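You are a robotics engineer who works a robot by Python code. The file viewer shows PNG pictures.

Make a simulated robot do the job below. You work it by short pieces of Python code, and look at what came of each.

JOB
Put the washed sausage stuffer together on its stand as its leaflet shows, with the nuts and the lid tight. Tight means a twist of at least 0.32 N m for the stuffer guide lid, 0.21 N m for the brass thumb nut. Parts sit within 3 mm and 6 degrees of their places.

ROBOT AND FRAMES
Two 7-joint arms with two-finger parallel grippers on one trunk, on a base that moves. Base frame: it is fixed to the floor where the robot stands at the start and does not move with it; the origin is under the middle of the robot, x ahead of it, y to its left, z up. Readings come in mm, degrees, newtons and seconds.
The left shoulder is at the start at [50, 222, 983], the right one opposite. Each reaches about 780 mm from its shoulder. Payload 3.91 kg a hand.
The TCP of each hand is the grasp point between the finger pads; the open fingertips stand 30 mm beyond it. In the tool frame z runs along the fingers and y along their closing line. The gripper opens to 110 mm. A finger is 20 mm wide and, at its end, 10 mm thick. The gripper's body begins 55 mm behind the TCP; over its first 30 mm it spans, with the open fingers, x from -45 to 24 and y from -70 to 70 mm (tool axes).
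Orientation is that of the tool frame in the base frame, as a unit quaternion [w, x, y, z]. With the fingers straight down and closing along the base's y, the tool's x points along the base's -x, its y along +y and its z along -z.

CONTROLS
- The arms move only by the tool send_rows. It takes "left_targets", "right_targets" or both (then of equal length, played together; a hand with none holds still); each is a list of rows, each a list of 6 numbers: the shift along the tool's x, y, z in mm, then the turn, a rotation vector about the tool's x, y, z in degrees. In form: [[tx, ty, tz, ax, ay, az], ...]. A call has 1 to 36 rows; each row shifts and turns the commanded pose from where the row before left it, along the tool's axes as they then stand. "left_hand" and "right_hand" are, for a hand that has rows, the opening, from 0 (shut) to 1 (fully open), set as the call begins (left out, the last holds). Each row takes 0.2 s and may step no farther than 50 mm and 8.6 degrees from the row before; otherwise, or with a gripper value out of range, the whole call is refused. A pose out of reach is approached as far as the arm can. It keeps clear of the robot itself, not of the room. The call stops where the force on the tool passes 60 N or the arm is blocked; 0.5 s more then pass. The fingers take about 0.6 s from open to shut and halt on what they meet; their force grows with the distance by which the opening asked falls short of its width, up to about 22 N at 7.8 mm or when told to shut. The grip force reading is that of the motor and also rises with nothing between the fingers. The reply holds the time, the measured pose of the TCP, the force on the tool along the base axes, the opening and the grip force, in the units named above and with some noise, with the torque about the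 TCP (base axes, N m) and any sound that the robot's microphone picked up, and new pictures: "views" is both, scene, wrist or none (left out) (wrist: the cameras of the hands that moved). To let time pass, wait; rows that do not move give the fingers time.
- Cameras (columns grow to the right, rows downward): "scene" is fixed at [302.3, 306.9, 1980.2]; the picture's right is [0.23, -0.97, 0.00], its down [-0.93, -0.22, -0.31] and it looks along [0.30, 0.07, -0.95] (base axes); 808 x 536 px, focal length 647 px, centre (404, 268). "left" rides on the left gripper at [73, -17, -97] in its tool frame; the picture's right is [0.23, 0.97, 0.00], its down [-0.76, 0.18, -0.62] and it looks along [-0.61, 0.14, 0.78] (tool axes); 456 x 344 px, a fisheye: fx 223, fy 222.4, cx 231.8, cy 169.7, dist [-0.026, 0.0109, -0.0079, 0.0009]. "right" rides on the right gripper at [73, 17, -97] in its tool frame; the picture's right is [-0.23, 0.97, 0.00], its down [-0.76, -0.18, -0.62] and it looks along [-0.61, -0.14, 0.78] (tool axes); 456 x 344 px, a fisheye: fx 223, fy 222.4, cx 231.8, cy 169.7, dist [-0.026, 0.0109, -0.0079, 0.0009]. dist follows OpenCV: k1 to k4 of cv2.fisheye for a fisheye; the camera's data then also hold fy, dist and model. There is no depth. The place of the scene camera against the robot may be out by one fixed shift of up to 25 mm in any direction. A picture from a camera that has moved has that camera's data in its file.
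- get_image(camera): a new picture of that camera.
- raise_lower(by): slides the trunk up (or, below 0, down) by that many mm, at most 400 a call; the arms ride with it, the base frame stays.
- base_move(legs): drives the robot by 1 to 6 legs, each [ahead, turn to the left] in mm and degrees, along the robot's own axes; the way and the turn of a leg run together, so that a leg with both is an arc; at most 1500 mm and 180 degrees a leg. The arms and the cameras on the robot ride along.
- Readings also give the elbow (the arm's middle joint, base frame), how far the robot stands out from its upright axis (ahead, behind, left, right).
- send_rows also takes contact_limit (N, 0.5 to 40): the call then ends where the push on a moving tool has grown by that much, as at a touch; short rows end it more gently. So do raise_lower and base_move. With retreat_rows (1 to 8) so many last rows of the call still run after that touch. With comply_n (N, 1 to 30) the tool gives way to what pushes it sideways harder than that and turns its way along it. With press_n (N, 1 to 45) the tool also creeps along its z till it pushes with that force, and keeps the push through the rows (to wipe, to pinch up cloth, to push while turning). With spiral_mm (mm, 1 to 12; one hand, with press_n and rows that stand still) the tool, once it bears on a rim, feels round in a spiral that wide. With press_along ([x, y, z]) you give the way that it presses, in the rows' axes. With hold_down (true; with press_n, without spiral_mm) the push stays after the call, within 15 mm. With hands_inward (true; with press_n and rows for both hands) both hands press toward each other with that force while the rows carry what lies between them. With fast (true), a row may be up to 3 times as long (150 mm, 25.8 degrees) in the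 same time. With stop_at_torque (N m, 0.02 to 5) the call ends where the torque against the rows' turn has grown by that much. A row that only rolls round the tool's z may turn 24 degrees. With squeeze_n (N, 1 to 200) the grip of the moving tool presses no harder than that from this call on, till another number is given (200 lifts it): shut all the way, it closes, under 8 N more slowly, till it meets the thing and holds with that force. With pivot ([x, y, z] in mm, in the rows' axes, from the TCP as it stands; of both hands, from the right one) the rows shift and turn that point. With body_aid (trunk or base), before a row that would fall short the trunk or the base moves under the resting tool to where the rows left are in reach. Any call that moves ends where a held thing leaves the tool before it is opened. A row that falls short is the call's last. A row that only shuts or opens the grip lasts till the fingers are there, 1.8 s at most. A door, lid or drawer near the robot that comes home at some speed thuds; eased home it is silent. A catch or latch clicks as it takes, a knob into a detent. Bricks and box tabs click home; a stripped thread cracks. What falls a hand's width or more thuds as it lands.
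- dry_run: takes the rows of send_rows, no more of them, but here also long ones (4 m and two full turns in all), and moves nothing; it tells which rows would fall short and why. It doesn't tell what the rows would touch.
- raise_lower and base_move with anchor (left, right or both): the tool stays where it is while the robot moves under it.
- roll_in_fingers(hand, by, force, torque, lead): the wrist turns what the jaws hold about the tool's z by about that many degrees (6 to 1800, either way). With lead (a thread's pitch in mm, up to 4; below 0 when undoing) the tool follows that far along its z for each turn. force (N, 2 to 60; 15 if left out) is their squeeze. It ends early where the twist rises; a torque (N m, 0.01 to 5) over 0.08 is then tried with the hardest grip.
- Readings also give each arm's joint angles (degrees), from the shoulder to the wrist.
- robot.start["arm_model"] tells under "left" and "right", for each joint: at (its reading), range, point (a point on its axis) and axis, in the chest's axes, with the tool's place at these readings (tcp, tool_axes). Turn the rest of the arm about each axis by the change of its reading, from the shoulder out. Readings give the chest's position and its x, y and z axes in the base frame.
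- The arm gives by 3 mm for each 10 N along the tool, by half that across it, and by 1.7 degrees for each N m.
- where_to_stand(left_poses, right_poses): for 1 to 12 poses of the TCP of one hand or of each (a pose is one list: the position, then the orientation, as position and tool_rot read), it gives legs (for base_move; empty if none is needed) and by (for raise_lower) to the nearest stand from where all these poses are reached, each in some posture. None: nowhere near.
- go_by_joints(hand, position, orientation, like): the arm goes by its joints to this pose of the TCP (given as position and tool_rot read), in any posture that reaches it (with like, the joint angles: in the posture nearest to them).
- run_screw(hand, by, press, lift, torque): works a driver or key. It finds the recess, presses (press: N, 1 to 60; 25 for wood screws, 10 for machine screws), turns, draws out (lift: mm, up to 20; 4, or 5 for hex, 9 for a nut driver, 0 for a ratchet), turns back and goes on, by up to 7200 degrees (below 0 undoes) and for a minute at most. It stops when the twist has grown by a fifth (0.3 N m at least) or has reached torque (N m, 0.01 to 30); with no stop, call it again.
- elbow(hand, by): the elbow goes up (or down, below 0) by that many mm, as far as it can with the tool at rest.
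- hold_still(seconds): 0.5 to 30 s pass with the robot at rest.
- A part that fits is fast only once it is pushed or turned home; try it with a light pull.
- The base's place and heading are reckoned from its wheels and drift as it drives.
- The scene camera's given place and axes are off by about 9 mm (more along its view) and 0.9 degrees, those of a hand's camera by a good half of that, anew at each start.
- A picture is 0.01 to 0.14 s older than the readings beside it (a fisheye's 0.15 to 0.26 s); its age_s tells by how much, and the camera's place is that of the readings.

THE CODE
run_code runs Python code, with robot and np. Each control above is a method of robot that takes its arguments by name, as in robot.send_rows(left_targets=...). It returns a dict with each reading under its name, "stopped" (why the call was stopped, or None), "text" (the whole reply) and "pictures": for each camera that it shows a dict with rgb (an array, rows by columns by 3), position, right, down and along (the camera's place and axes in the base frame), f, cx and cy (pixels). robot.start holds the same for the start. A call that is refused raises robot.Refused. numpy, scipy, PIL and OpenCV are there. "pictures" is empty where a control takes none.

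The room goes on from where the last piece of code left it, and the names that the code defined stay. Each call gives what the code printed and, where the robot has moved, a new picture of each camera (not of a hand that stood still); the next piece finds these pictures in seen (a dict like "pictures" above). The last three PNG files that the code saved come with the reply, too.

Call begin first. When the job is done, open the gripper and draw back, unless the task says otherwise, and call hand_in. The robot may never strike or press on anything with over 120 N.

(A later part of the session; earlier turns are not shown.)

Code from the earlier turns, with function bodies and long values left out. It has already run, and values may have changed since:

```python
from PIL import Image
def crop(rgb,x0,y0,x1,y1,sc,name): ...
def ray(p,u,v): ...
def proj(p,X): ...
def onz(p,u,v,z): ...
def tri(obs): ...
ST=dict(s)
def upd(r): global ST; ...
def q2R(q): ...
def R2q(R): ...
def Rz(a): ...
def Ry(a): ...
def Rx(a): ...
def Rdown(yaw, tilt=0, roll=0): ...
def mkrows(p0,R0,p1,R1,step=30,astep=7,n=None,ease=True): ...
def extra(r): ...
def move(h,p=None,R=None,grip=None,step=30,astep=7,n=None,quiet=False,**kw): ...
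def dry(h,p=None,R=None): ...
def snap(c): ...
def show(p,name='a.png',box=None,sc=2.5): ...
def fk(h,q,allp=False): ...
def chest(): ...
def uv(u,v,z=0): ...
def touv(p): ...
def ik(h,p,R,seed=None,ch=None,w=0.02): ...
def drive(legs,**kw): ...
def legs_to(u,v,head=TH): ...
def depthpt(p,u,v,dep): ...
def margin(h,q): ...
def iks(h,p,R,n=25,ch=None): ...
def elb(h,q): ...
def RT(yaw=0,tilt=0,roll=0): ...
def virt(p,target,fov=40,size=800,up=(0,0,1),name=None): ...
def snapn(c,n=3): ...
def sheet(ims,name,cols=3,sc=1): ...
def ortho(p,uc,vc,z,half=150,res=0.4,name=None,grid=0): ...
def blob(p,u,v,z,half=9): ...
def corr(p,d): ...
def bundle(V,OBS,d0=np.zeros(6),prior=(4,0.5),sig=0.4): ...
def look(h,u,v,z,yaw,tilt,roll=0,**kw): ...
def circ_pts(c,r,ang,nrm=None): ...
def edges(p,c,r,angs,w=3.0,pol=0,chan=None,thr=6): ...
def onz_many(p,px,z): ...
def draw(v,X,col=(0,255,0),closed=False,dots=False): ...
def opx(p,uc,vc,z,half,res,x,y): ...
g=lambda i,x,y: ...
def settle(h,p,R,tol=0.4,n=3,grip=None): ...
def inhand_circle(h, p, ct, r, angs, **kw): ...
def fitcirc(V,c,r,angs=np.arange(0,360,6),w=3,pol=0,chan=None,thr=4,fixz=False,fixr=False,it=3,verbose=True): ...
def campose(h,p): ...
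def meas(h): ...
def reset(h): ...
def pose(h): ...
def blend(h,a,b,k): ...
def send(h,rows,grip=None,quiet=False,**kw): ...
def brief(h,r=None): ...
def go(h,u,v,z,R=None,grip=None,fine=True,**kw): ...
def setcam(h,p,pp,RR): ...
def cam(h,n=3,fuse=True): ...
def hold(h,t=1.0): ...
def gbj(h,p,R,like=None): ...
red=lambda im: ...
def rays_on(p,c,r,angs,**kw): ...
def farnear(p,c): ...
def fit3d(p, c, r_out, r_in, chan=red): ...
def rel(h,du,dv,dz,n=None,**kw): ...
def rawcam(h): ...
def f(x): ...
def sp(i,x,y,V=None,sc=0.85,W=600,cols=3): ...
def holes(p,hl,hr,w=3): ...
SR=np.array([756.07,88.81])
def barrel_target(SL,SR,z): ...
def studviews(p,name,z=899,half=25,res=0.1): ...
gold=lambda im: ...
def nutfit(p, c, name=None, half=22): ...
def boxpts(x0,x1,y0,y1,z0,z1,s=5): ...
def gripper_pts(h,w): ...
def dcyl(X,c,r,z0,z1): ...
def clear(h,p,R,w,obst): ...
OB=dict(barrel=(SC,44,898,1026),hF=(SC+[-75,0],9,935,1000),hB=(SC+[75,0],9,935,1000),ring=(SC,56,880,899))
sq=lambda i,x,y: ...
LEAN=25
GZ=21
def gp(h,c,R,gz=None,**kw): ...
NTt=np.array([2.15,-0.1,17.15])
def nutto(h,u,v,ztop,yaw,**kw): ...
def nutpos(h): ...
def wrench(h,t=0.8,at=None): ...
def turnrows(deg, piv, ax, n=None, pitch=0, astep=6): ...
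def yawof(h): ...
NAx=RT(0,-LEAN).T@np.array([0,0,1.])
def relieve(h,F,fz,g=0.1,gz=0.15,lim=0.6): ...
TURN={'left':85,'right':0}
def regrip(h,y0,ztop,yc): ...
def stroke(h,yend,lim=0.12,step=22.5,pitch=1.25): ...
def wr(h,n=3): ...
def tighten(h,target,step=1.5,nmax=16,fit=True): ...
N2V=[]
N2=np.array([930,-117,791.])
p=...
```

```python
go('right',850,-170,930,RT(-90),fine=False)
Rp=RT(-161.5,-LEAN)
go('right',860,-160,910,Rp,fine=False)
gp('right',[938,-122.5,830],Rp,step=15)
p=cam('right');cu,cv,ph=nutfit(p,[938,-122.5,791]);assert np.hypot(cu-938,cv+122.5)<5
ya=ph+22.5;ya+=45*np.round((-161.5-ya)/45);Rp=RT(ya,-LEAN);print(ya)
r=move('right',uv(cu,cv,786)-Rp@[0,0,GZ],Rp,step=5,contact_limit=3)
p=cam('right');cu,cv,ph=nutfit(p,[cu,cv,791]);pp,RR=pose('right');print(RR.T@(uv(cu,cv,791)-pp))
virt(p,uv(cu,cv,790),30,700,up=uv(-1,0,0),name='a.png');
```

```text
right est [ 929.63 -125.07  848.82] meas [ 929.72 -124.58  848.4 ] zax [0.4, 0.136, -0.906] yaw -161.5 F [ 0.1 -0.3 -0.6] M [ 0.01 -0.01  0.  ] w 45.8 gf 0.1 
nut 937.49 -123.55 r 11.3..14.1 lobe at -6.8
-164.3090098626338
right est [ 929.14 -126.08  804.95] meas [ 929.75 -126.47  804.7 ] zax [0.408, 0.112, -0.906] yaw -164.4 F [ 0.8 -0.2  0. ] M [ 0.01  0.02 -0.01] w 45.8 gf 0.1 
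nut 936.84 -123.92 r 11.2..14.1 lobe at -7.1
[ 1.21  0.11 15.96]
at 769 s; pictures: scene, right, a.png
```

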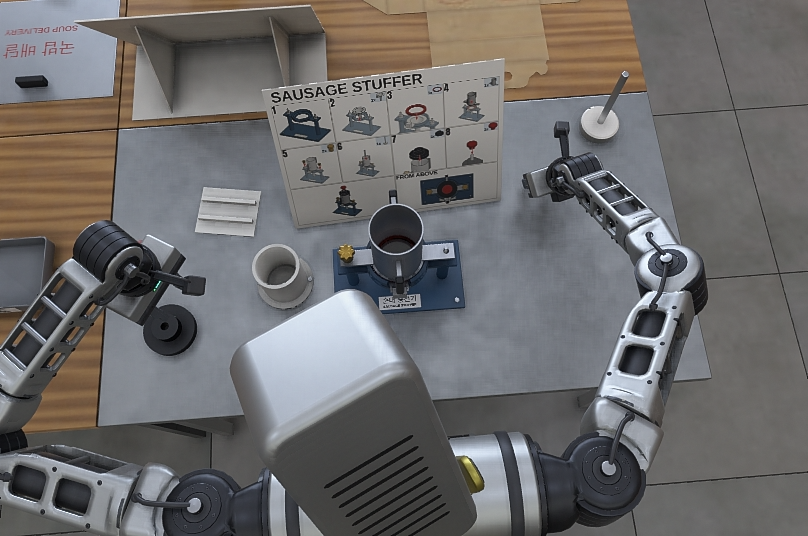

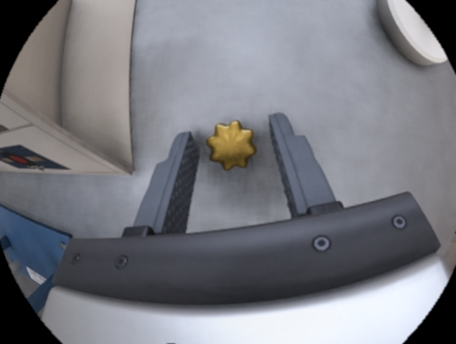

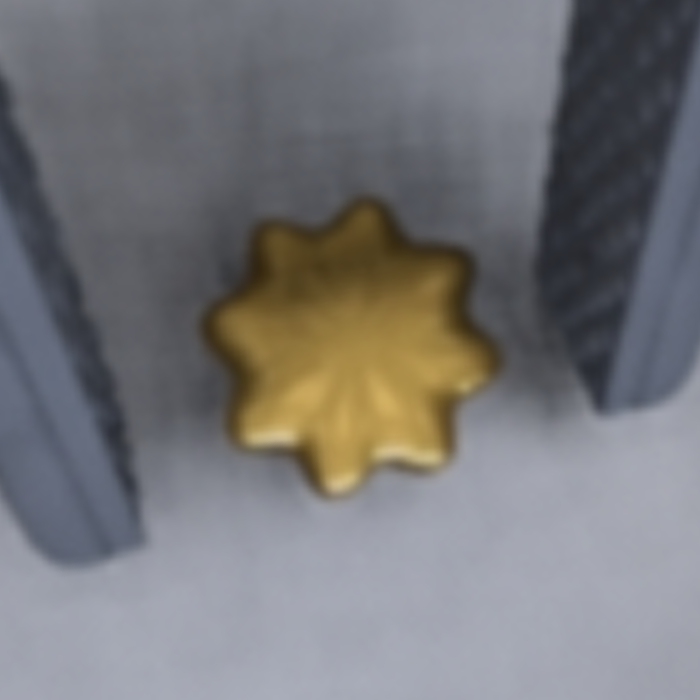

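```python
r=send('right',[[0]*6]*5,grip=0,squeeze_n=10)
r=send('right',[[0]*6]*2,grip=0,squeeze_n=200)
p=cam('right');cu,cv,ph=nutfit(p,[cu,cv,791]);pp,RR=pose('right');NTL=NTt.copy();NTt=RR.T@(uv(cu,cv,791)-pp);print(NTt)
rel('right',0,0,50,n=8)
p=cam('right');pp,RR=pose('right');c=touv(pp+RR@NTt);cu,cv,ph=nutfit(p,c);NTt=RR.T@(uv(cu,cv,c[2])-pp);print(NTt)
nutto('right',820,-130,980,-130,fine=False,step=25)
nutto('right',760,0,980,-80,fine=False,step=25)
nutto('right',SR[0]+20,SR[1]-22,957,-50,step=12)
p=cam('right',5)
ortho(p,*SR,918.5,25,0.06,name='b.png',grid=5);
st,_=fitcirc([p],[*SR,918.5],3,np.arange(0,360,15),w=1.8,pol=-1,fixz=True,it=2)
for sw in(-45,0,45): print(clear('right',uv(*SR,930)-RT(-90+sw,-LEAN)@[0,0,21],RT(-90+sw,-LEAN),40,OB))
```

```text
right est [ 929.24 -125.89  804.95] meas [ 930.44 -126.59  803.5 ] zax [0.409, 0.111, -0.906] yaw -164.4 F [-0.1  0.8 -0.5] M [-0.02  0.01  0.04] w 26.7 gf 8.2 
right est [ 929.24 -125.89  804.95] meas [ 930.47 -126.5   803.5 ] zax [0.409, 0.111, -0.906] yaw -164.4 F [-1.2  0.9  0.7] M [-0.01 -0.03  0.01] w 26.2 gf 21.4 
nut 937.44 -124.14 r 10.7..14.1 lobe at -7.0
[ 1.27  0.53 16.21]
right est [ 929.52 -125.97  855.04] meas [ 929.34 -126.76  854.6 ] zax [0.408, 0.113, -0.906] yaw -164.4 F [ 1.1  0.2 -0.7] M [ 0.03 -0.02 -0.02] w 26.2 gf 21.2 
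nut 937.33 -124.09 r 10.0..14.1 lobe at -6.6
[ 1.34  0.37 16.24]
right est [781.49  60.28 971.14] meas [782.52  60.06 971.1 ] zax [-0.271, 0.323, -0.907] yaw -50.1 F [-0.3  0.2 -0.9] M [-0.02 -0.03 -0.01] w 26.2 gf 21.5 
circle [756.3   88.22 918.5 ] r 2.71 n 24 mad 0.13
{'barrel': 12.7, 'hF': 39.8, 'hB': 88.6, 'ring': 24.1}
{'barrel': 31.4, 'hF': 77.9, 'hB': 76.7, 'ring': 33.3}
{'barrel': 13.1, 'hF': 89.5, 'hB': 39.0, 'ring': 24.5}
at 783 s; pictures: scene, right, b.png
```

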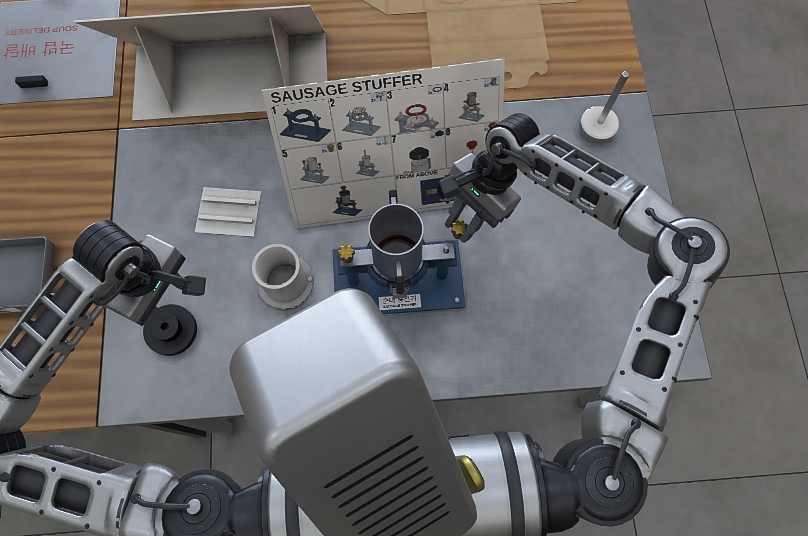

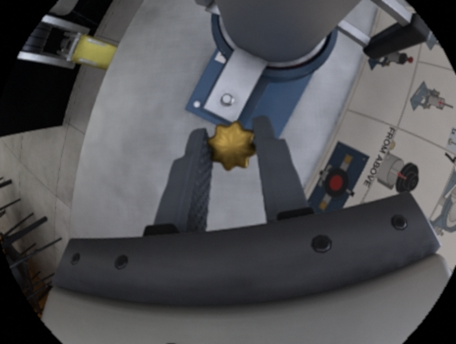

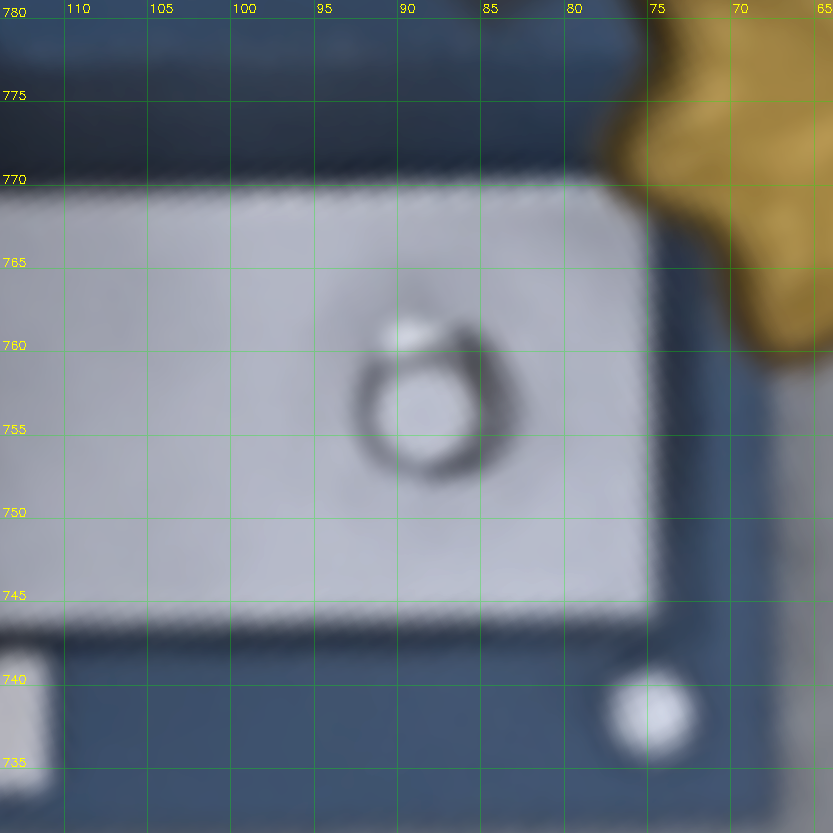

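```python
nutto('right',756.2,88.4,955,-50,step=8)
r=rel('right',0,0,-17,n=22,contact_limit=3)
for i in range(10):
    F,M=wrench('right');print(nutpos('right'),'F',F,'M',M)
    if F[2]>3: break
    rel('right',0.1*F[0],0.1*F[1],-0.6,quiet=True)
p=cam('right');c=nutpos('right');nutfit(p,c)
virt(p,uv(*SR,925),40,900,up=uv(1,0,0),name='a.png');
```

```text
right est [761.18  82.29 969.27] meas [761.39  83.23 969.6 ] zax [-0.271, 0.324, -0.906] yaw -50.1 F [ 0.6 -0.5 -0.7] M [-0.01 -0.02 -0.01] w 26.2 gf 21.3 
right est [761.59  82.22 954.4 ] meas [761.59  82.22 954.4 ] zax [-0.272, 0.324, -0.906] yaw -49.9 F [-0.1 -0.1  0.6] M [ 0.01 -0.03  0.01] w 26.2 gf 20.6 STOP: stopped in row 22 (right hand): the force on the tool changed by as much as was asked; the commanded pose now 
[756.67  88.64 940.24] F [-0.31 -0.95  0.1 ] M [ 0.01 -0.05 -0.04]
[756.66  88.59 939.94] F [-0.6   0.09  0.9 ] M [-0.01 -0.06  0.04]
[756.62  88.61 939.64] F [-0.41  0.03  1.7 ] M [ 0.02 -0.05  0.01]
[756.63  88.62 939.34] F [ 0.16 -0.47  2.9 ] M [-0.03 -0.01 -0.  ]
[756.65  88.58 939.04] F [ 0.88 -2.8   5.2 ] M [0.02 0.02 0.02]
nut 756.81 88.27 r 10.0..14.1 lobe at 17.5
at 795 s; pictures: scene, right, a.png
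```

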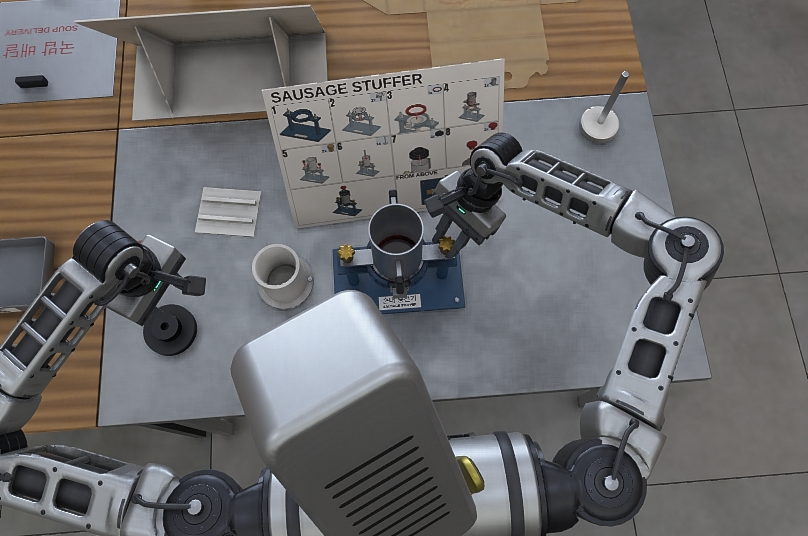

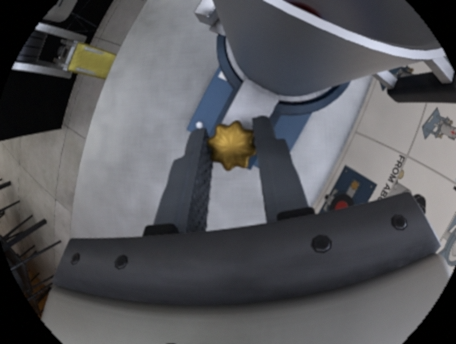

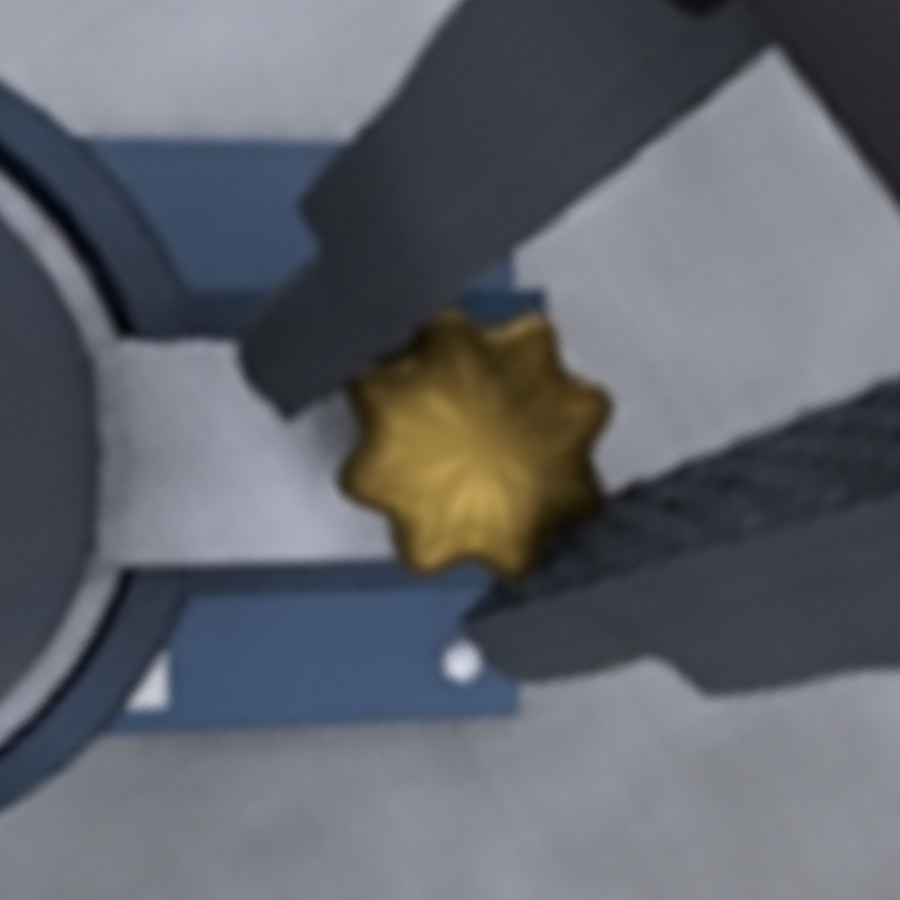

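```python
TURN['right']=0
for i in range(5):
    r=send('right',turnrows(17,NTt,NAx,pitch=1.25),quiet=True,stop_at_torque=0.2);TURN['right']+=17
    F,M=wrench('right');print('yaw %.1f'%yawof('right'),nutpos('right'),'F',F,'M',M)
    if r['stopped']: break
    relieve('right',F,3)
for i in range(6):
    rel('right',0,0,0.6,quiet=True);F,M=wrench('right');print(nutpos('right'),'F',F,'M',M)
    if F[2]<-2.5: break
for j in range(6):
    rel('right',0,0,-0.5,quiet=True);F,M=wrench('right');print(nutpos('right'),'F',F,'M',M)
    if F[2]>-0.5: break
```

```text
yaw -66.9 [756.5   88.69 939.45] F [ 0.98 -0.21  4.9 ] M [-0.04  0.02 -0.01]
yaw -83.9 [756.75  88.52 939.78] F [3.79 0.36 2.  ] M [-0.05  0.06  0.04]
yaw -101.0 [757.06  88.66 939.89] F [ 0.08 -1.71  4.7 ] M [-0.    0.04  0.05]
yaw -118.0 [756.94  88.69 940.18] F [ 3.61 -0.53  3.5 ] M [-0.03  0.09  0.05]
yaw -135.1 [757.19  88.84 940.23] F [ 0.64 -0.94  4.9 ] M [-0.07 -0.12 -0.01]
[757.16  89.08 941.08] F [ 2.15 -2.79  1.1 ] M [ 0.03 -0.15  0.03]
[757.13  89.2  941.52] F [ 2.65 -2.53  1.5 ] M [ 0.06 -0.16  0.03]
[757.09  89.29 941.89] F [-1.17 -2.67 -2.1 ] M [ 0.01 -0.18 -0.  ]
[757.08  89.38 942.19] F [-0.83 -2.25 -4.4 ] M [ 0.02 -0.12 -0.02]
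[757.07  89.46 941.53] F [-0.95 -2.95 -2.4 ] M [ 0.02 -0.07  0.01]
[757.06  89.52 940.98] F [-0.16 -2.47 -2.2 ] M [ 0.   -0.09  0.03]
[757.05  89.58 940.51] F [-0.69 -3.14 -3.1 ] M [ 0.04 -0.07 -0.02]
[757.04  89.62 940.13] F [-1.13 -3.52 -0.6 ] M [ 0.01 -0.06 -0.01]
[757.04  89.65 939.81] F [-1.45 -3.53 -0.3 ] M [-0.05 -0.07 -0.04]
at 816 s; pictures: scene, right
```

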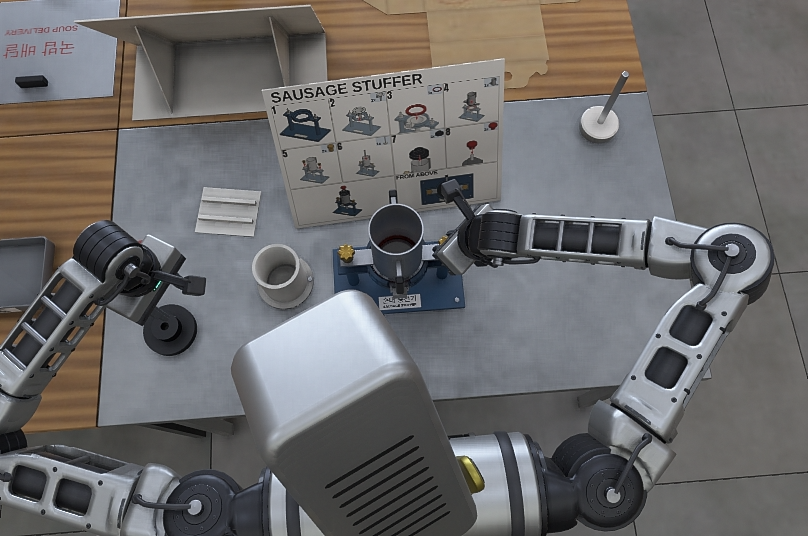

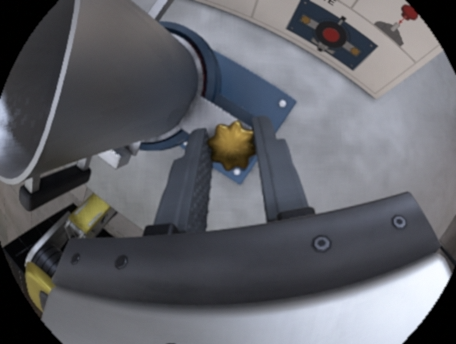

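```python
ZT=939.9
for k in range(17):
    regrip('right',-45,ZT,-90)
    if stroke('right',-135,pitch=1.25,step=30): break
    ZT=max(ZT-0.31,934.8)
```

```text
nut 756.52 88.88 r 10.8..14.1 lobe at 21.8
gripped yaw -45.7 [756.56  88.63 939.51] w 26.2 F [-1.38 -1.34  0.2 ] M [0.02 0.01 0.  ]
  total 115 yaw -75.7 [756.45  88.34 939.2 ] F [0.91 0.86 0.7 ] M [-0.02  0.03 -0.  ] w 26.2
  total 145 yaw -105.7 [756.57  88.44 939.  ] F [-0.5 -3.2 -0.2] M [ 0.04 -0.    0.03] w 26.2
  total 174 yaw -135.0 [756.45  88.14 938.58] F [-1.07 -3.65  4.1 ] M [0.01 0.05 0.02] w 26.2
nut 756.18 89.13 r 10.9..14.1 lobe at 22.5
gripped yaw -45.0 [756.24  89.06 939.11] w 26.3 F [-1.41 -1.12 -0.5 ] M [-0.    0.05 -0.  ]
  total 204 yaw -75.0 [756.26  88.79 938.63] F [-0.86 -2.35  0.  ] M [ 0.02 -0.03  0.02] w 26.3
  total 234 yaw -105.0 [756.28  88.37 938.52] F [-1.09 -4.06  0.4 ] M [ 0.02 -0.05 -0.01] w 26.3
  total 264 yaw -135.0 [756.12  87.65 938.18] F [-0.52 -4.56  2.1 ] M [-0.05 -0.01  0.02] w 26.3
nut 755.79 87.52 r 10.7..14.0 lobe at 22.4
gripped yaw -45.1 [755.71  87.81 939.24] w 26.1 F [ 2.47  2.15 -0.3 ] M [ 0.02 -0.01 -0.02]
  total 294 yaw -75.1 [756.01  88.05 939.08] F [ 1.37 -1.28  2.6 ] M [0.   0.03 0.04] w 26.1
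  total 324 yaw -105.2 [756.18  87.85 939.15] F [-0.54 -2.35  1.1 ] M [ 0.01 -0.03  0.02] w 26.1
  total 354 yaw -135.0 [756.    87.63 938.95] F [-3.47 -3.61  2.8 ] M [-0.02  0.02  0.  ] w 26.1
nut 756.14 88.08 r 10.9..13.9 lobe at 22.3
gripped yaw -45.2 [756.35  87.83 938.63] w 26.1 F [-0.3   1.67  2.2 ] M [ 0.01 -0.04  0.02]
  total 384 yaw -75.2 [756.55  88.13 939.  ] F [ 0.88  0.14 -0.2 ] M [ 0.    0.02 -0.05] w 26.1
  total 414 yaw -105.2 [756.9   87.87 939.05] F [-2.38 -2.49  3.3 ] M [ 0.01 -0.06  0.02] w 26.1
  total 444 yaw -135.0 [756.51  87.49 939.48] F [-4.82 -4.54  2.9 ] M [ 0.01 -0.07  0.03] w 26.1
nut 755.62 87.94 r 10.8..14.1 lobe at 22.0
gripped yaw -45.4 [756.16  87.82 938.29] w 26.2 F [ 0.98 -0.21 -1.  ] M [ 0.04  0.03 -0.03]
  total 474 yaw -75.5 [756.56  87.62 937.76] F [-0.89  0.5   2.8 ] M [-0.06  0.04  0.02] w 26.2
  total 504 yaw -105.5 [756.56  87.58 937.87] F [-1.74 -3.12  0.  ] M [ 0.05 -0.03  0.  ] w 26.2
  total 533 yaw -135.0 [756.3   87.26 937.49] F [-3.63 -0.51  0.4 ] M [-0.   -0.11  0.03] w 26.2
nut 755.67 87.64 r 10.9..14.0 lobe at -22.2
gripped yaw -44.7 [755.96  87.75 937.83] w 26.2 F [ 0.41 -0.34 -0.3 ] M [ 0.01 -0.02  0.  ]
  total 564 yaw -74.7 [756.35  87.62 937.32] F [ 1.38  0.71 -0.5 ] M [-0.01  0.02 -0.07] w 26.2
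  total 594 yaw -104.8 [756.48  87.53 937.06] F [-2.18 -3.19 -0.4 ] M [-0.02 -0.04  0.02] w 26.2
  total 624 yaw -134.8 [756.14  87.35 936.85] F [-2.34 -3.03  0.6 ] M [ 0.04 -0.02  0.04] w 26.2
nut 755.84 88.89 r 10.8..13.9 lobe at -22.4
gripped yaw -44.9 [755.99  88.84 937.89] w 26.3 F [1.54 0.55 0.3 ] M [-0.01 -0.03 -0.01]
  total 654 yaw -75.0 [756.44  88.86 937.77] F [-1.15 -2.26  1.  ] M [-0.01  0.    0.04] w 26.3
  total 684 yaw -105.0 [756.54  88.45 937.83] F [-0.54 -2.35  0.1 ] M [-0.03 -0.04  0.02] w 26.3
  total 714 yaw -135.0 [756.46  88.11 937.54] F [-1.77 -3.21  2.3 ] M [-0.08  0.03  0.04] w 26.3
nut 755.99 88.61 r 10.8..14.0 lobe at 22.2
gripped yaw -45.3 [756.44  88.76 937.78] w 26.3 F [ 0.35 -0.53  0.  ] M [-0.02  0.01  0.03]
  total 744 yaw -75.3 [756.59  88.65 937.69] F [-1.89 -3.59  3.3 ] M [ 0.03 -0.06  0.02] w 26.3
  total 774 yaw -105.3 [756.3   88.22 937.92] F [ 0.42 -3.92 -0.5 ] M [ 0.03 -0.01  0.05] w 26.3
  total 803 yaw -135.0 [756.14  87.72 937.48] F [-2.62 -2.94  1.  ] M [-0.03  0.09  0.05] w 26.3
nut 756.16 88.08 r 10.9..14.1 lobe at 22.4
gripped yaw -45.1 [756.33  87.5  937.31] w 26.3 F [0.31 0.95 0.7 ] M [-0.02  0.   -0.  ]
  total 833 yaw -75.1 [756.43  87.34 937.06] F [ 0.19 -0.06  0.1 ] M [-0.1  -0.08 -0.03] w 26.3
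  total 863 yaw -105.0 [756.44  87.08 936.66] F [-2.17 -3.5   0.5 ] M [ 0.04 -0.08 -0.02] w 26.3
  total 893 yaw -135.0 [756.26  86.91 936.31] F [-3.68 -1.97  3.2 ] M [-0.01 -0.04  0.01] w 26.3
nut 756.47 87.64 r 10.9..14.1 lobe at -22.5
gripped yaw -45.0 [756.7   87.67 936.76] w 26.1 F [ 0.85  0.36 -0.7 ] M [-0.01  0.04  0.02]
  total 923 yaw -74.9 [756.85  87.53 936.21] F [-2.46 -3.09  2.8 ] M [ 0.01 -0.06  0.03] w 26.1
  total 953 yaw -104.9 [756.46  87.04 936.42] F [-2.51 -1.93  0.1 ] M [ 0.05 -0.03  0.03] w 26.1
  total 983 yaw -135.0 [756.17  87.04 936.18] F [-3.66 -0.93 -0.3 ] M [-0.08 -0.11  0.01] w 26.1
nut 755.72 88.02 r 10.9..13.9 lobe at 22.4
gripped yaw -45.1 [756.37  87.89 936.64] w 26.3 F [-0.04  0.85 -0.4 ] M [0.11 0.09 0.01]
  total 1013 yaw -75.2 [756.78  87.78 936.08] F [-1.27 -2.64  1.1 ] M [-0.03 -0.13  0.03] w 26.3
  total 1043 yaw -105.2 [756.66  87.4  935.68] F [-0.28 -3.17  2.8 ] M [-0.08 -0.06 -0.  ] w 26.3
  total 1073 yaw -135.0 [756.47  87.02 935.64] F [-2.37 -3.13  0.6 ] M [-0.02 -0.07  0.03] w 26.3
nut 756.09 88.09 r 10.9..14.0 lobe at 22.3
gripped yaw -45.2 [756.33  88.11 936.47] w 26.4 F [ 2.26  1.48 -0.6 ] M [-0.17  0.02  0.02]
  total 1103 yaw -75.2 [756.92  88.03 936.19] F [-0.14 -4.05  3.2 ] M [ 0.04 -0.    0.06] w 26.4
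  total 1133 yaw -105.2 [757.13  87.54 936.27] F [-2.23 -4.01  1.7 ] M [ 0.03 -0.02  0.  ] w 26.4
  total 1163 yaw -135.0 [756.73  87.26 936.09] F [-2.18 -2.87  1.5 ] M [-0.18 -0.04  0.01] w 26.4
nut 755.78 87.69 r 10.9..14.0 lobe at 22.3
gripped yaw -45.2 [756.19  87.98 936.09] w 26.3 F [ 0.77 -0.88  0.  ] M [0.05 0.05 0.05]
  total 1193 yaw -75.2 [756.63  88.03 935.9 ] F [ 0.82 -3.   -0.5 ] M [ 0.02 -0.    0.05] w 26.3
  total 1223 yaw -105.3 [756.7   87.78 935.58] F [-2.58 -1.48  3.9 ] M [-0.01  0.06 -0.05] w 26.3
  total 1253 yaw -135.0 [756.38  87.54 935.82] F [-4.18  0.08  0.7 ] M [-0.03 -0.09 -0.  ] w 26.3
nut 755.94 88.69 r 10.9..14.1 lobe at 22.2
gripped yaw -45.2 [756.11  88.73 935.54] w 26.5 F [-0.85 -0.04  0.3 ] M [ 0.09 -0.08  0.  ]
  total 1283 yaw -75.2 [756.1   88.8  934.97] F [ 0.1 -3.6  0.6] M [ 0.04 -0.01  0.01] w 26.5
  total 1313 yaw -105.2 [756.09  88.39 934.63] F [-1.99 -2.62  0.1 ] M [ 0.03 -0.06  0.07] w 26.5
  total 1342 yaw -135.0 [756.05  87.93 934.3 ] F [-2.69 -2.81  1.  ] M [-0.07 -0.02  0.04] w 26.5
nut 756.03 88.89 r 10.9..13.9 lobe at 22.4
gripped yaw -45.1 [756.34  88.86 935.63] w 26.4 F [-0.49 -1.21 -0.2 ] M [-0.1   0.09 -0.02]
  total 1372 yaw -75.1 [756.36  88.77 935.51] F [-3.26  0.63  0.8 ] M [-0.01 -0.03 -0.01] w 26.4
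  total 1403 yaw -105.1 [756.34  88.79 935.51] F [ 1.53 -0.81  2.7 ] M [-0.09  0.04  0.05] w 26.4
  total 1432 yaw -135.0 [756.63  88.51 935.45] F [-0.28 -2.85  0.6 ] M [ 0.09 -0.01  0.05] w 26.4
nut 756.51 88.62 r 10.8..13.9 lobe at 22.4
gripped yaw -45.1 [756.59  88.69 935.49] w 26.2 F [-2.1  -1.32  0.  ] M [-0.01 -0.01  0.  ]
right est [760.    80.53 948.8 ] meas [760.    80.53 948.8 ] zax [-0.145, 0.398, -0.906] yaw -70.2 F [-1.5 -0.4  1.3] M [ 0.04  0.02 -0.2 ] w 26.2 gf 22.0 STOP: stopped in row 5 (right hand): the torque grew by the amount asked; the commanded pose is now the measured one
  total 1457 yaw -70.2 [757.58  88.25 934.65] F [-1.65  0.11 -0.3 ] M [ 0.   -0.04 -0.18] w 26.2
at 1044 s; pictures: scene, right
```

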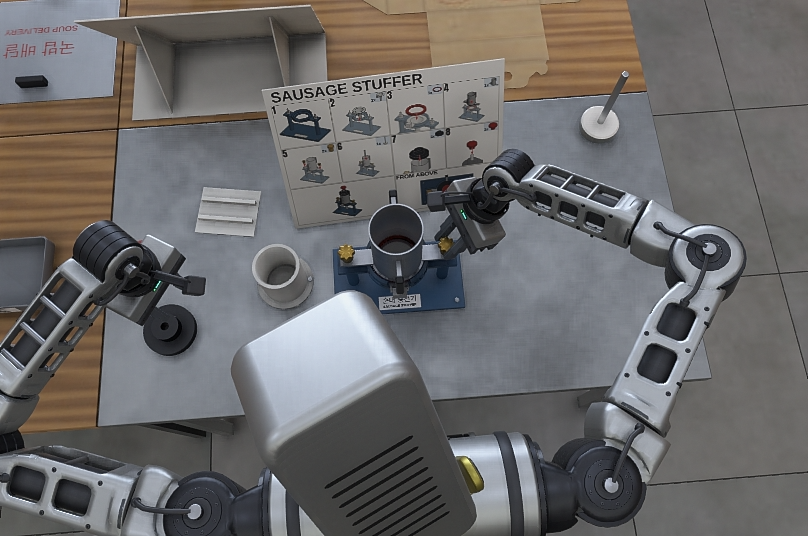

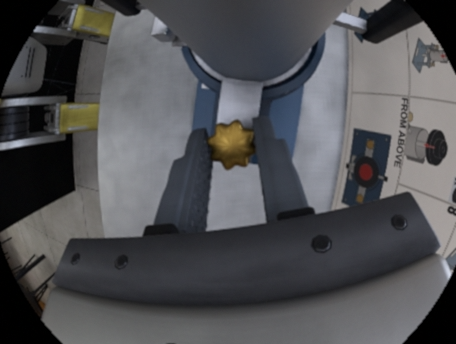

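```python
tighten('right',0.285,step=3,nmax=21)
```

```text
yaw -72.6 F [ 0.27 -0.16 -0.1 ] M [ 0.01 -0.03  0.15] w 26.2
nut 757.55 88.54 r 9.6..14.0 lobe at -4.2
yaw -75.4 F [ 0.33  0.14 -0.37] M [ 0.03 -0.01  0.15] w 26.2
nut 757.55 88.48 r 9.8..13.9 lobe at -8.3
yaw -78.3 F [ 0.79  0.38 -0.33] M [-0.   -0.01  0.15] w 26.2
nut 757.44 88.94 r 8.0..14.1 lobe at -9.5
yaw -81.3 F [1.03 0.16 0.23] M [-0.01 -0.02  0.18] w 26.2
nut 757.55 89.31 r 7.6..14.2 lobe at -15.4
yaw -84.3 F [-2.79 -0.4  -0.23] M [ 0.02 -0.03  0.15] w 26.2
nut 757.56 88.89 r 7.5..13.9 lobe at -18.4
yaw -87.3 F [-2.69  0.02  0.  ] M [ 0.02 -0.04  0.17] w 26.2
nut 757.39 89.02 r 7.8..14.2 lobe at -21.0
yaw -90.2 F [-2.6  -0.04 -0.23] M [ 0.02 -0.03  0.21] w 26.2
nut 756.94 88.46 r 9.8..13.8 lobe at -22.5
yaw -93.2 F [-2.93 -0.84 -0.07] M [ 0.02 -0.05  0.22] w 26.2
nut 757.37 89.47 r 8.2..14.2 lobe at 19.4
yaw -96.2 F [ 3.2   1.04 -0.27] M [-0.01 -0.    0.21] w 26.2
nut 757.04 88.62 r 8.2..14.0 lobe at 19.4
yaw -99.1 F [ 0.97 -0.14  0.  ] M [0.   0.01 0.18] w 26.3
nut 757.11 88.56 r 8.9..13.9 lobe at 17.0
yaw -102.0 F [ 1.52  2.   -0.13] M [-0.02 -0.    0.24] w 26.3
nut 757.1 88.73 r 9.7..13.9 lobe at 11.9
yaw -105.0 F [2.46 2.75 0.1 ] M [-0.02 -0.02  0.27] w 26.4
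nut 757.41 88.99 r 8.3..14.0 lobe at 9.7
yaw -108.0 F [ 1.35 -1.13 -2.6 ] M [ 0.01 -0.02  0.24] w 26.4
nut 757.6 88.77 r 9.9..13.8 lobe at 7.2
yaw -111.1 F [ 0.71 -1.07  0.23] M [-0.    0.04  0.24] w 26.4
nut 757.4 88.23 r 10.1..13.8 lobe at 4.4
yaw -114.1 F [-1.95  2.55 -0.37] M [-0.07 -0.01  0.2 ] w 26.9
nut 757.27 88.1 r 10.1..13.8 lobe at 2.2
yaw -117.1 F [ 0.97  1.82 -0.3 ] M [-0.01 -0.01  0.24] w 26.6
nut 757.25 88.71 r 9.8..13.7 lobe at 0.9
yaw -120.0 F [1.09 0.   2.63] M [-0.01  0.02  0.21] w 27.1
nut 757.17 88.58 r 9.5..14.0 lobe at 0.2
yaw -123.1 F [ 0.92 -0.61  0.33] M [ 0.02 -0.    0.21] w 27.5
nut 756.96 87.94 r 9.9..14.1 lobe at 0.1
yaw -126.1 F [-0.61  0.83 -0.17] M [-0.02 -0.02  0.22] w 27.7
nut 756.43 87.56 r 10.2..13.9 lobe at -0.5
yaw -129.1 F [ 2.2  -0.46 -0.03] M [-0.    0.02  0.19] w 28.1
nut 756.93 87.91 r 9.3..13.9 lobe at -0.5
yaw -132.2 F [ 2.36 -0.72  0.13] M [0.02 0.03 0.17] w 28.1
nut 756.81 87.88 r 9.6..14.1 lobe at -1.3
at 1104 s; pictures: scene, right
```

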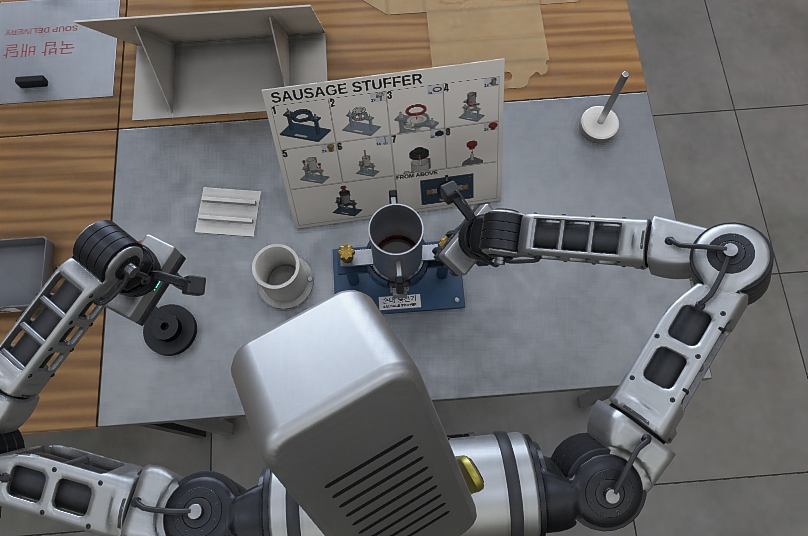

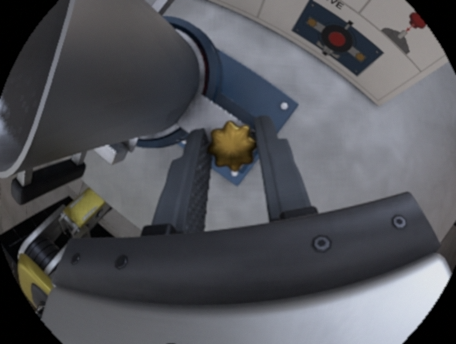

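```python
regrip('right',-70,934.0,-90)
tighten('right',0.27,step=1.5,nmax=7)
send('right',[[0]*6]*3,grip=0.38)
print('zero',wr('right',5))
p=cam('right');RN=nutfit(p,nutpos('right'))
```

```text
nut 756.76 88.85 r 11.1..14.0 lobe at -1.4
gripped yaw -69.0 [756.64  88.46 934.24] w 26.5 F [2.54 2.02 0.3 ] M [-0.   -0.05 -0.04]
yaw -70.4 F [0.13 0.41 0.13] M [ 0.05 -0.02  0.24] w 26.5
nut 755.84 88.78 r 10.2..14.1 lobe at -2.1
yaw -71.8 F [ 0.86  0.81 -0.5 ] M [0.01 0.01 0.27] w 26.5
nut 755.66 88.37 r 10.4..14.3 lobe at -3.0
right est [758.11  80.57 948.2 ] meas [758.6   81.08 948.7 ] zax [-0.132, 0.403, -0.906] yaw -71.8 F [0.1 0.4 0.2] M [-0.04  0.01  0.01] w 41.5 gf 0.0 
zero (array([-0.32, -0.67, -0.2 ]), array([ 0.  , -0.  ,  0.01]))
nut 756.15 88.39 r 11.1..14.0 lobe at -2.3
at 1119 s; pictures: scene, right
```

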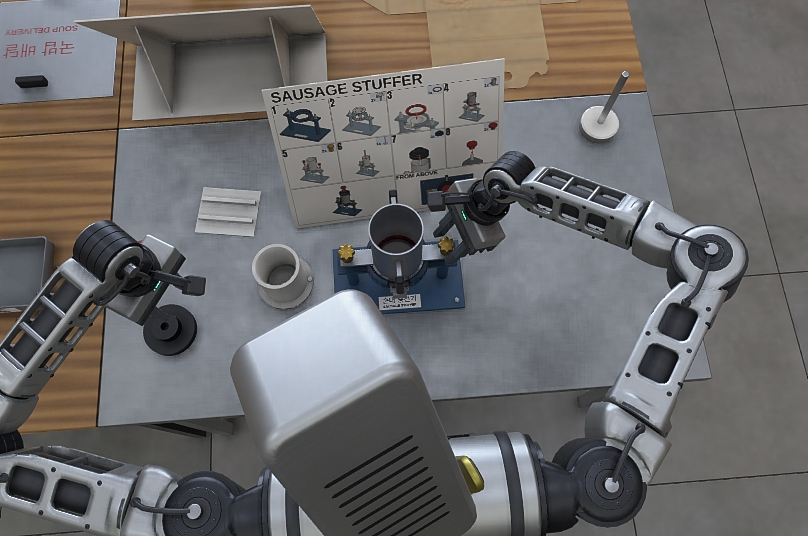

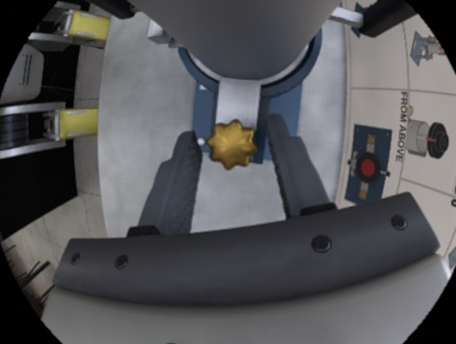

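```python
rel('right',10,-30,35,n=6)
go('right',790,-100,1030,RT(-90,-15),fine=False,grip=0.7)
PV=[]
go('right',860,-220,1030,RT(-60,0),fine=False)
for (u,v,z,yaw,tilt) in [(900,-200,1000,-25,25),(900,-320,1000,10,30)]:
    dry('right',uv(u,v,z),RT(yaw,tilt))
    go('right',u,v,z,RT(yaw,tilt));PV.append(cam('right'))
PVv=[virt(p,uv(1060,-265,860),55,700) for p in PV]
sheet([v['rgb'] for v in PVv],'a.png',2,1)
print(ST['right_joint angles'])
```

```text
right est [768.25  50.58 983.4 ] meas [768.65  50.55 983.7 ] zax [-0.132, 0.402, -0.906] yaw -71.9 F [-0.1 -0.5 -0.8] M [ 0.04 -0.02  0.03] w 41.5 gf 0.1 
every row is in reach
right est [ 900.74 -200.38  999.67] meas [ 902.21 -201.13  999.  ] zax [0.382, -0.179, -0.907] yaw -25.1 F [ 0.4 -0.8  0.7] M [-0.01  0.   -0.01] w 77.4 gf 0.0 
right hand would fall short: row 4, 5 (row 4: joint 7 at its end (1 is at the shoulder); short by 14.0 mm and 4.0 degrees; another posture of the arm reaches the last pose; with body_aid the robot looks for a place from which the rows are in reach)
  | right hand out of reach, approached as far as the arm can: row 6 (row 6: joint 7 at its end (1 is at the shoulder); short by 16.0 mm and 5.0 degrees)
Traceback (most recent call last):
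  File "code77", line 8, in <module>
    go('right',u,v,z,RT(yaw,tilt));PV.append(cam('right'))
    ~~^^^^^^^^^^^^^^^^^^^^^^^^^^^^
  File "code26", line 35, in go
    if r['stopped'] or 'reach' in r['text']: raise RuntimeError('stopped or short')
                                             ^^^^^^^^^^^^^^^^^^^^^^^^^^^^^^^^^^^^^^
RuntimeError: stopped or short
at 1129 s; pictures: scene, right
```

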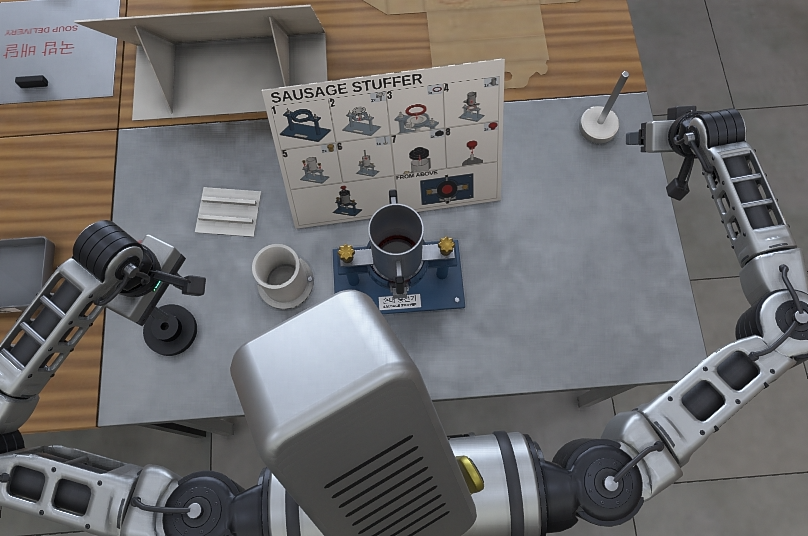

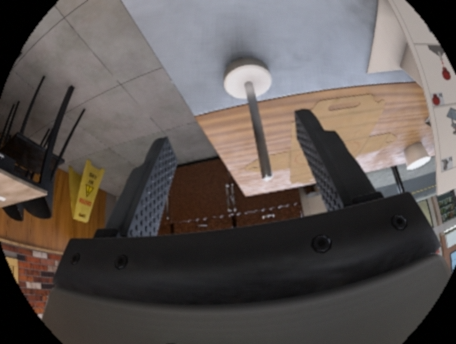

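```python
PV.append(cam('right'))
go('right',890,-270,1010,RT(-30,20))
PVv=[virt(p,uv(1060,-265,860),50,700) for p in PV]
sheet([v['rgb'] for v in PVv],'a.png',2,1)
```

```text
right est [ 889.03 -269.53 1009.1 ] meas [ 888.06 -269.06 1008.2 ] zax [0.299, -0.17, -0.939] yaw -29.9 F [-0.6 -0.  -0.2] M [ 0.01 -0.   -0.03] w 77.4 gf 0.1
at 1131 s; pictures: scene, right, a.png
```

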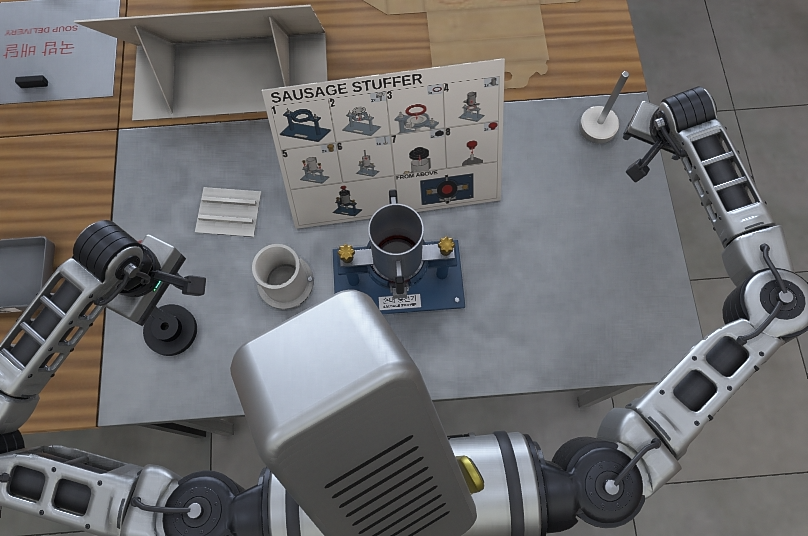

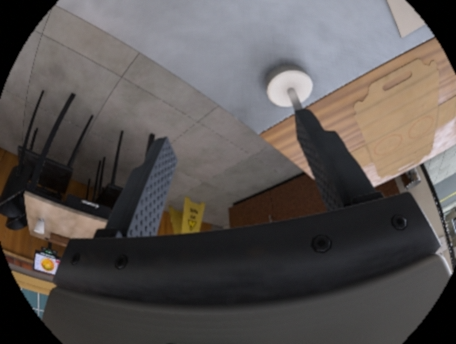

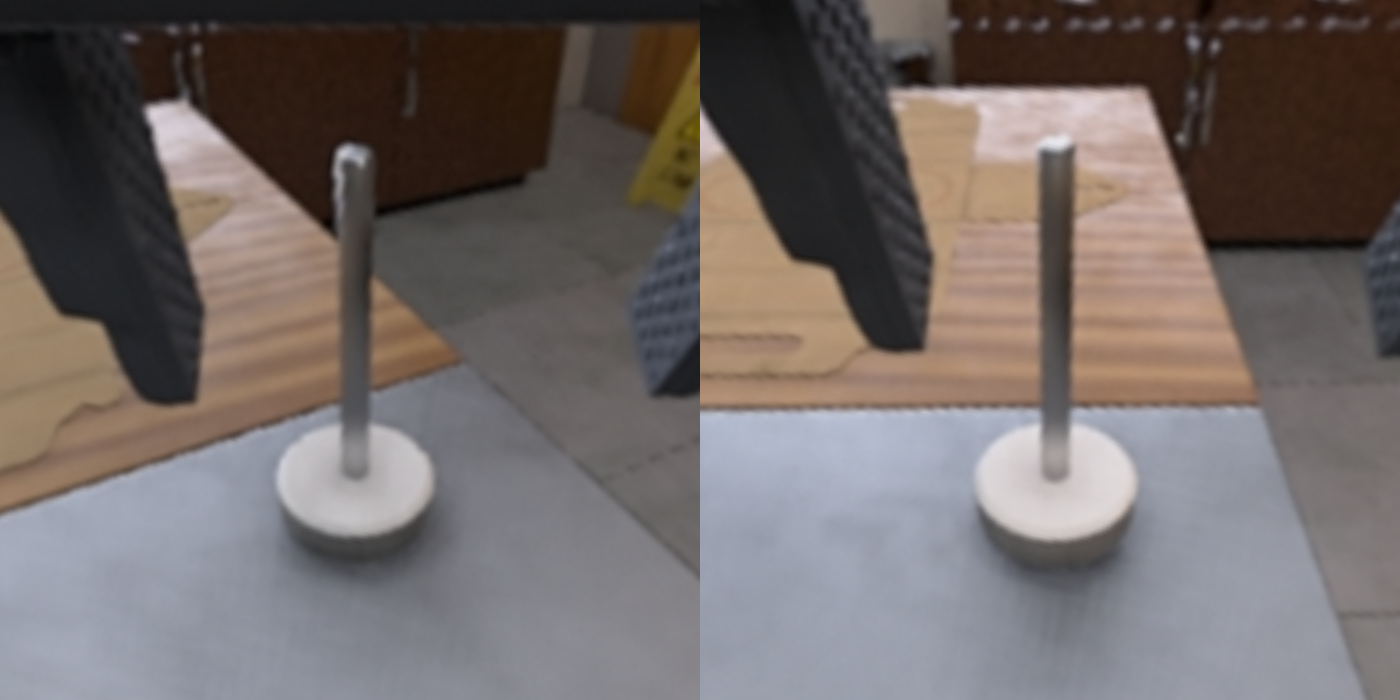

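```python
sq=lambda i,x,y:sp(i,x,y,PVv,1,700,2)
X,e=tri([sq(0,354,153),sq(1,1056,144)]);PT=touv(X);print('top',PT,e)
X,e=tri([sq(0,355,472),sq(1,1055,474)]);PB=touv(X);print('base',PB,e)
c,r_=fitcirc(PV,PB,39,np.arange(0,360,6),w=4,pol=-1,thr=4)
o1,d1=ray(*sq(1,1039,200));o2,d2=ray(*sq(1,1074,200));print('rod dia',np.arccos(d1@d2)*np.linalg.norm(o1-uv(PT[0],PT[1],PT[2]-22)))
for lean in(45,55,65,75,90):
  for dz in(0,-100):
    c_,C_=chest();c_=c_+[0,0,dz]
    R=RT(162,-lean);p=uv(PT[0],PT[1],PT[2]-22)-R@[0,0,12]
    q,e=ik('right',p,R,seed=[80,20,-90,40,-90,30,70],ch=(c_,C_));print(lean,dz,q.round(0),round(e,1))
```

```text
top [1060.94 -267.1   950.07] [0.52 0.52]
base [1059.34 -267.34  785.2 ] [0.6 0.6]
circle [1059.96 -267.39  783.17] r 39.16 n 111 mad 0.57
rod dia 13.160698391883233
45 0 [ 78.  23. -93.   8. -89.  31.   7.] 12.9
45 -100 [ 89.  24. -93.   8. -90.  43.   5.] 3.6
55 0 [ 76.  27. -98.  16. -97.  21.  21.] 0.1
55 -100 [  90.   37. -104.   35. -106.   31.   34.] 0.0
65 0 [  73.   33.  -97.   29. -149.   15.   72.] 0.1
65 -100 [  88.   42. -103.   45. -136.   25.   62.] 0.0
75 0 [ 68.  20. -84.   2. -84.  -6.  -5.] 9.9
75 -100 [  82.   43.  -96.   48. -164.   24.   84.] 5.4
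90 0 [ 63.  22. -83.   8. -81. -25.  -8.] 3.2
90 -100 [ 66.  41. -72.  46. -39. -26. -62.] 0.2
at 1131 s; pictures: none, as the robot has not moved
```

```python
def trunk(by):
    r=upd(robot.raise_lower(by=by));extra(r);reset('left');reset('right');print('chest',touv(ST['chest position']),r['stopped'],ST['trunk travel left (down, up)']);brief('left');brief('right')
go('right',850,-220,1060,RT(-110,0),fine=False)
go('right',870,-210,1060,RT(-180,-25),fine=False)
Rq=RT(162,-55)
go('right',920,-222,1070,Rq,grip=0.45)
trunk(-100)
PZ=12
pg=uv(1060.3,-267.3,928)-Rq@[0,0,PZ]
dry('right',pg,Rq)
go('right',*touv(pg-Rq@[0,0,55]),Rq,step=15)
p=cam('right');PV.append(p)
vv=virt(p,uv(1060,-267,900),70,900,up=uv(1,0,0))
draw(vv,circ_pts([1060.3,-267.3,783.3],39.2,np.arange(0,360,5)),closed=True);draw(vv,circ_pts([1060.3,-267.3,950],6,np.arange(0,360,15)),closed=True)
Image.fromarray(vv['rgb']).save('a.png');print(ST['right_joint angles'])
```

```text
right est [ 920.09 -222.02 1070.03] meas [ 920.27 -222.05 1070.1 ] zax [0.779, -0.252, -0.573] yaw 162.0 F [-0.7 -0.2 -0.1] M [-0.04  0.02  0.02] w 49.4 gf 0.0 
chest [ 307.06  184.36 1082.2 ] None [-324.0, 158.0]
left est [660.49 521.35 948.1 ] meas [660.49 521.35 948.1 ] zax [-0.004, -0.001, -1.0] yaw 59.7 F [-0.7 -0.5  0. ] M [0. 0. 0.] w 41.4 gf 0.2 
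right est [ 921.95 -221.75  971.8 ] meas [ 921.95 -221.75  971.8 ] zax [0.779, -0.252, -0.575] yaw 162.0 F [0.  0.  0.5] M [-0.   -0.04  0.03] w 49.4 gf 0.0 
every row is in reach
right est [1007.55 -249.8   966.01] meas [1007.01 -249.27  965.6 ] zax [0.779, -0.252, -0.574] yaw 162.0 F [-0.4 -0.7 -0.1] M [ 0.01 -0.   -0.03] w 49.4 gf 0.0 
[93.8, 50.4, -98.7, 62.3, -123.9, 42.2, 49.8]
at 1144 s; pictures: scene, right, left, a.png
```

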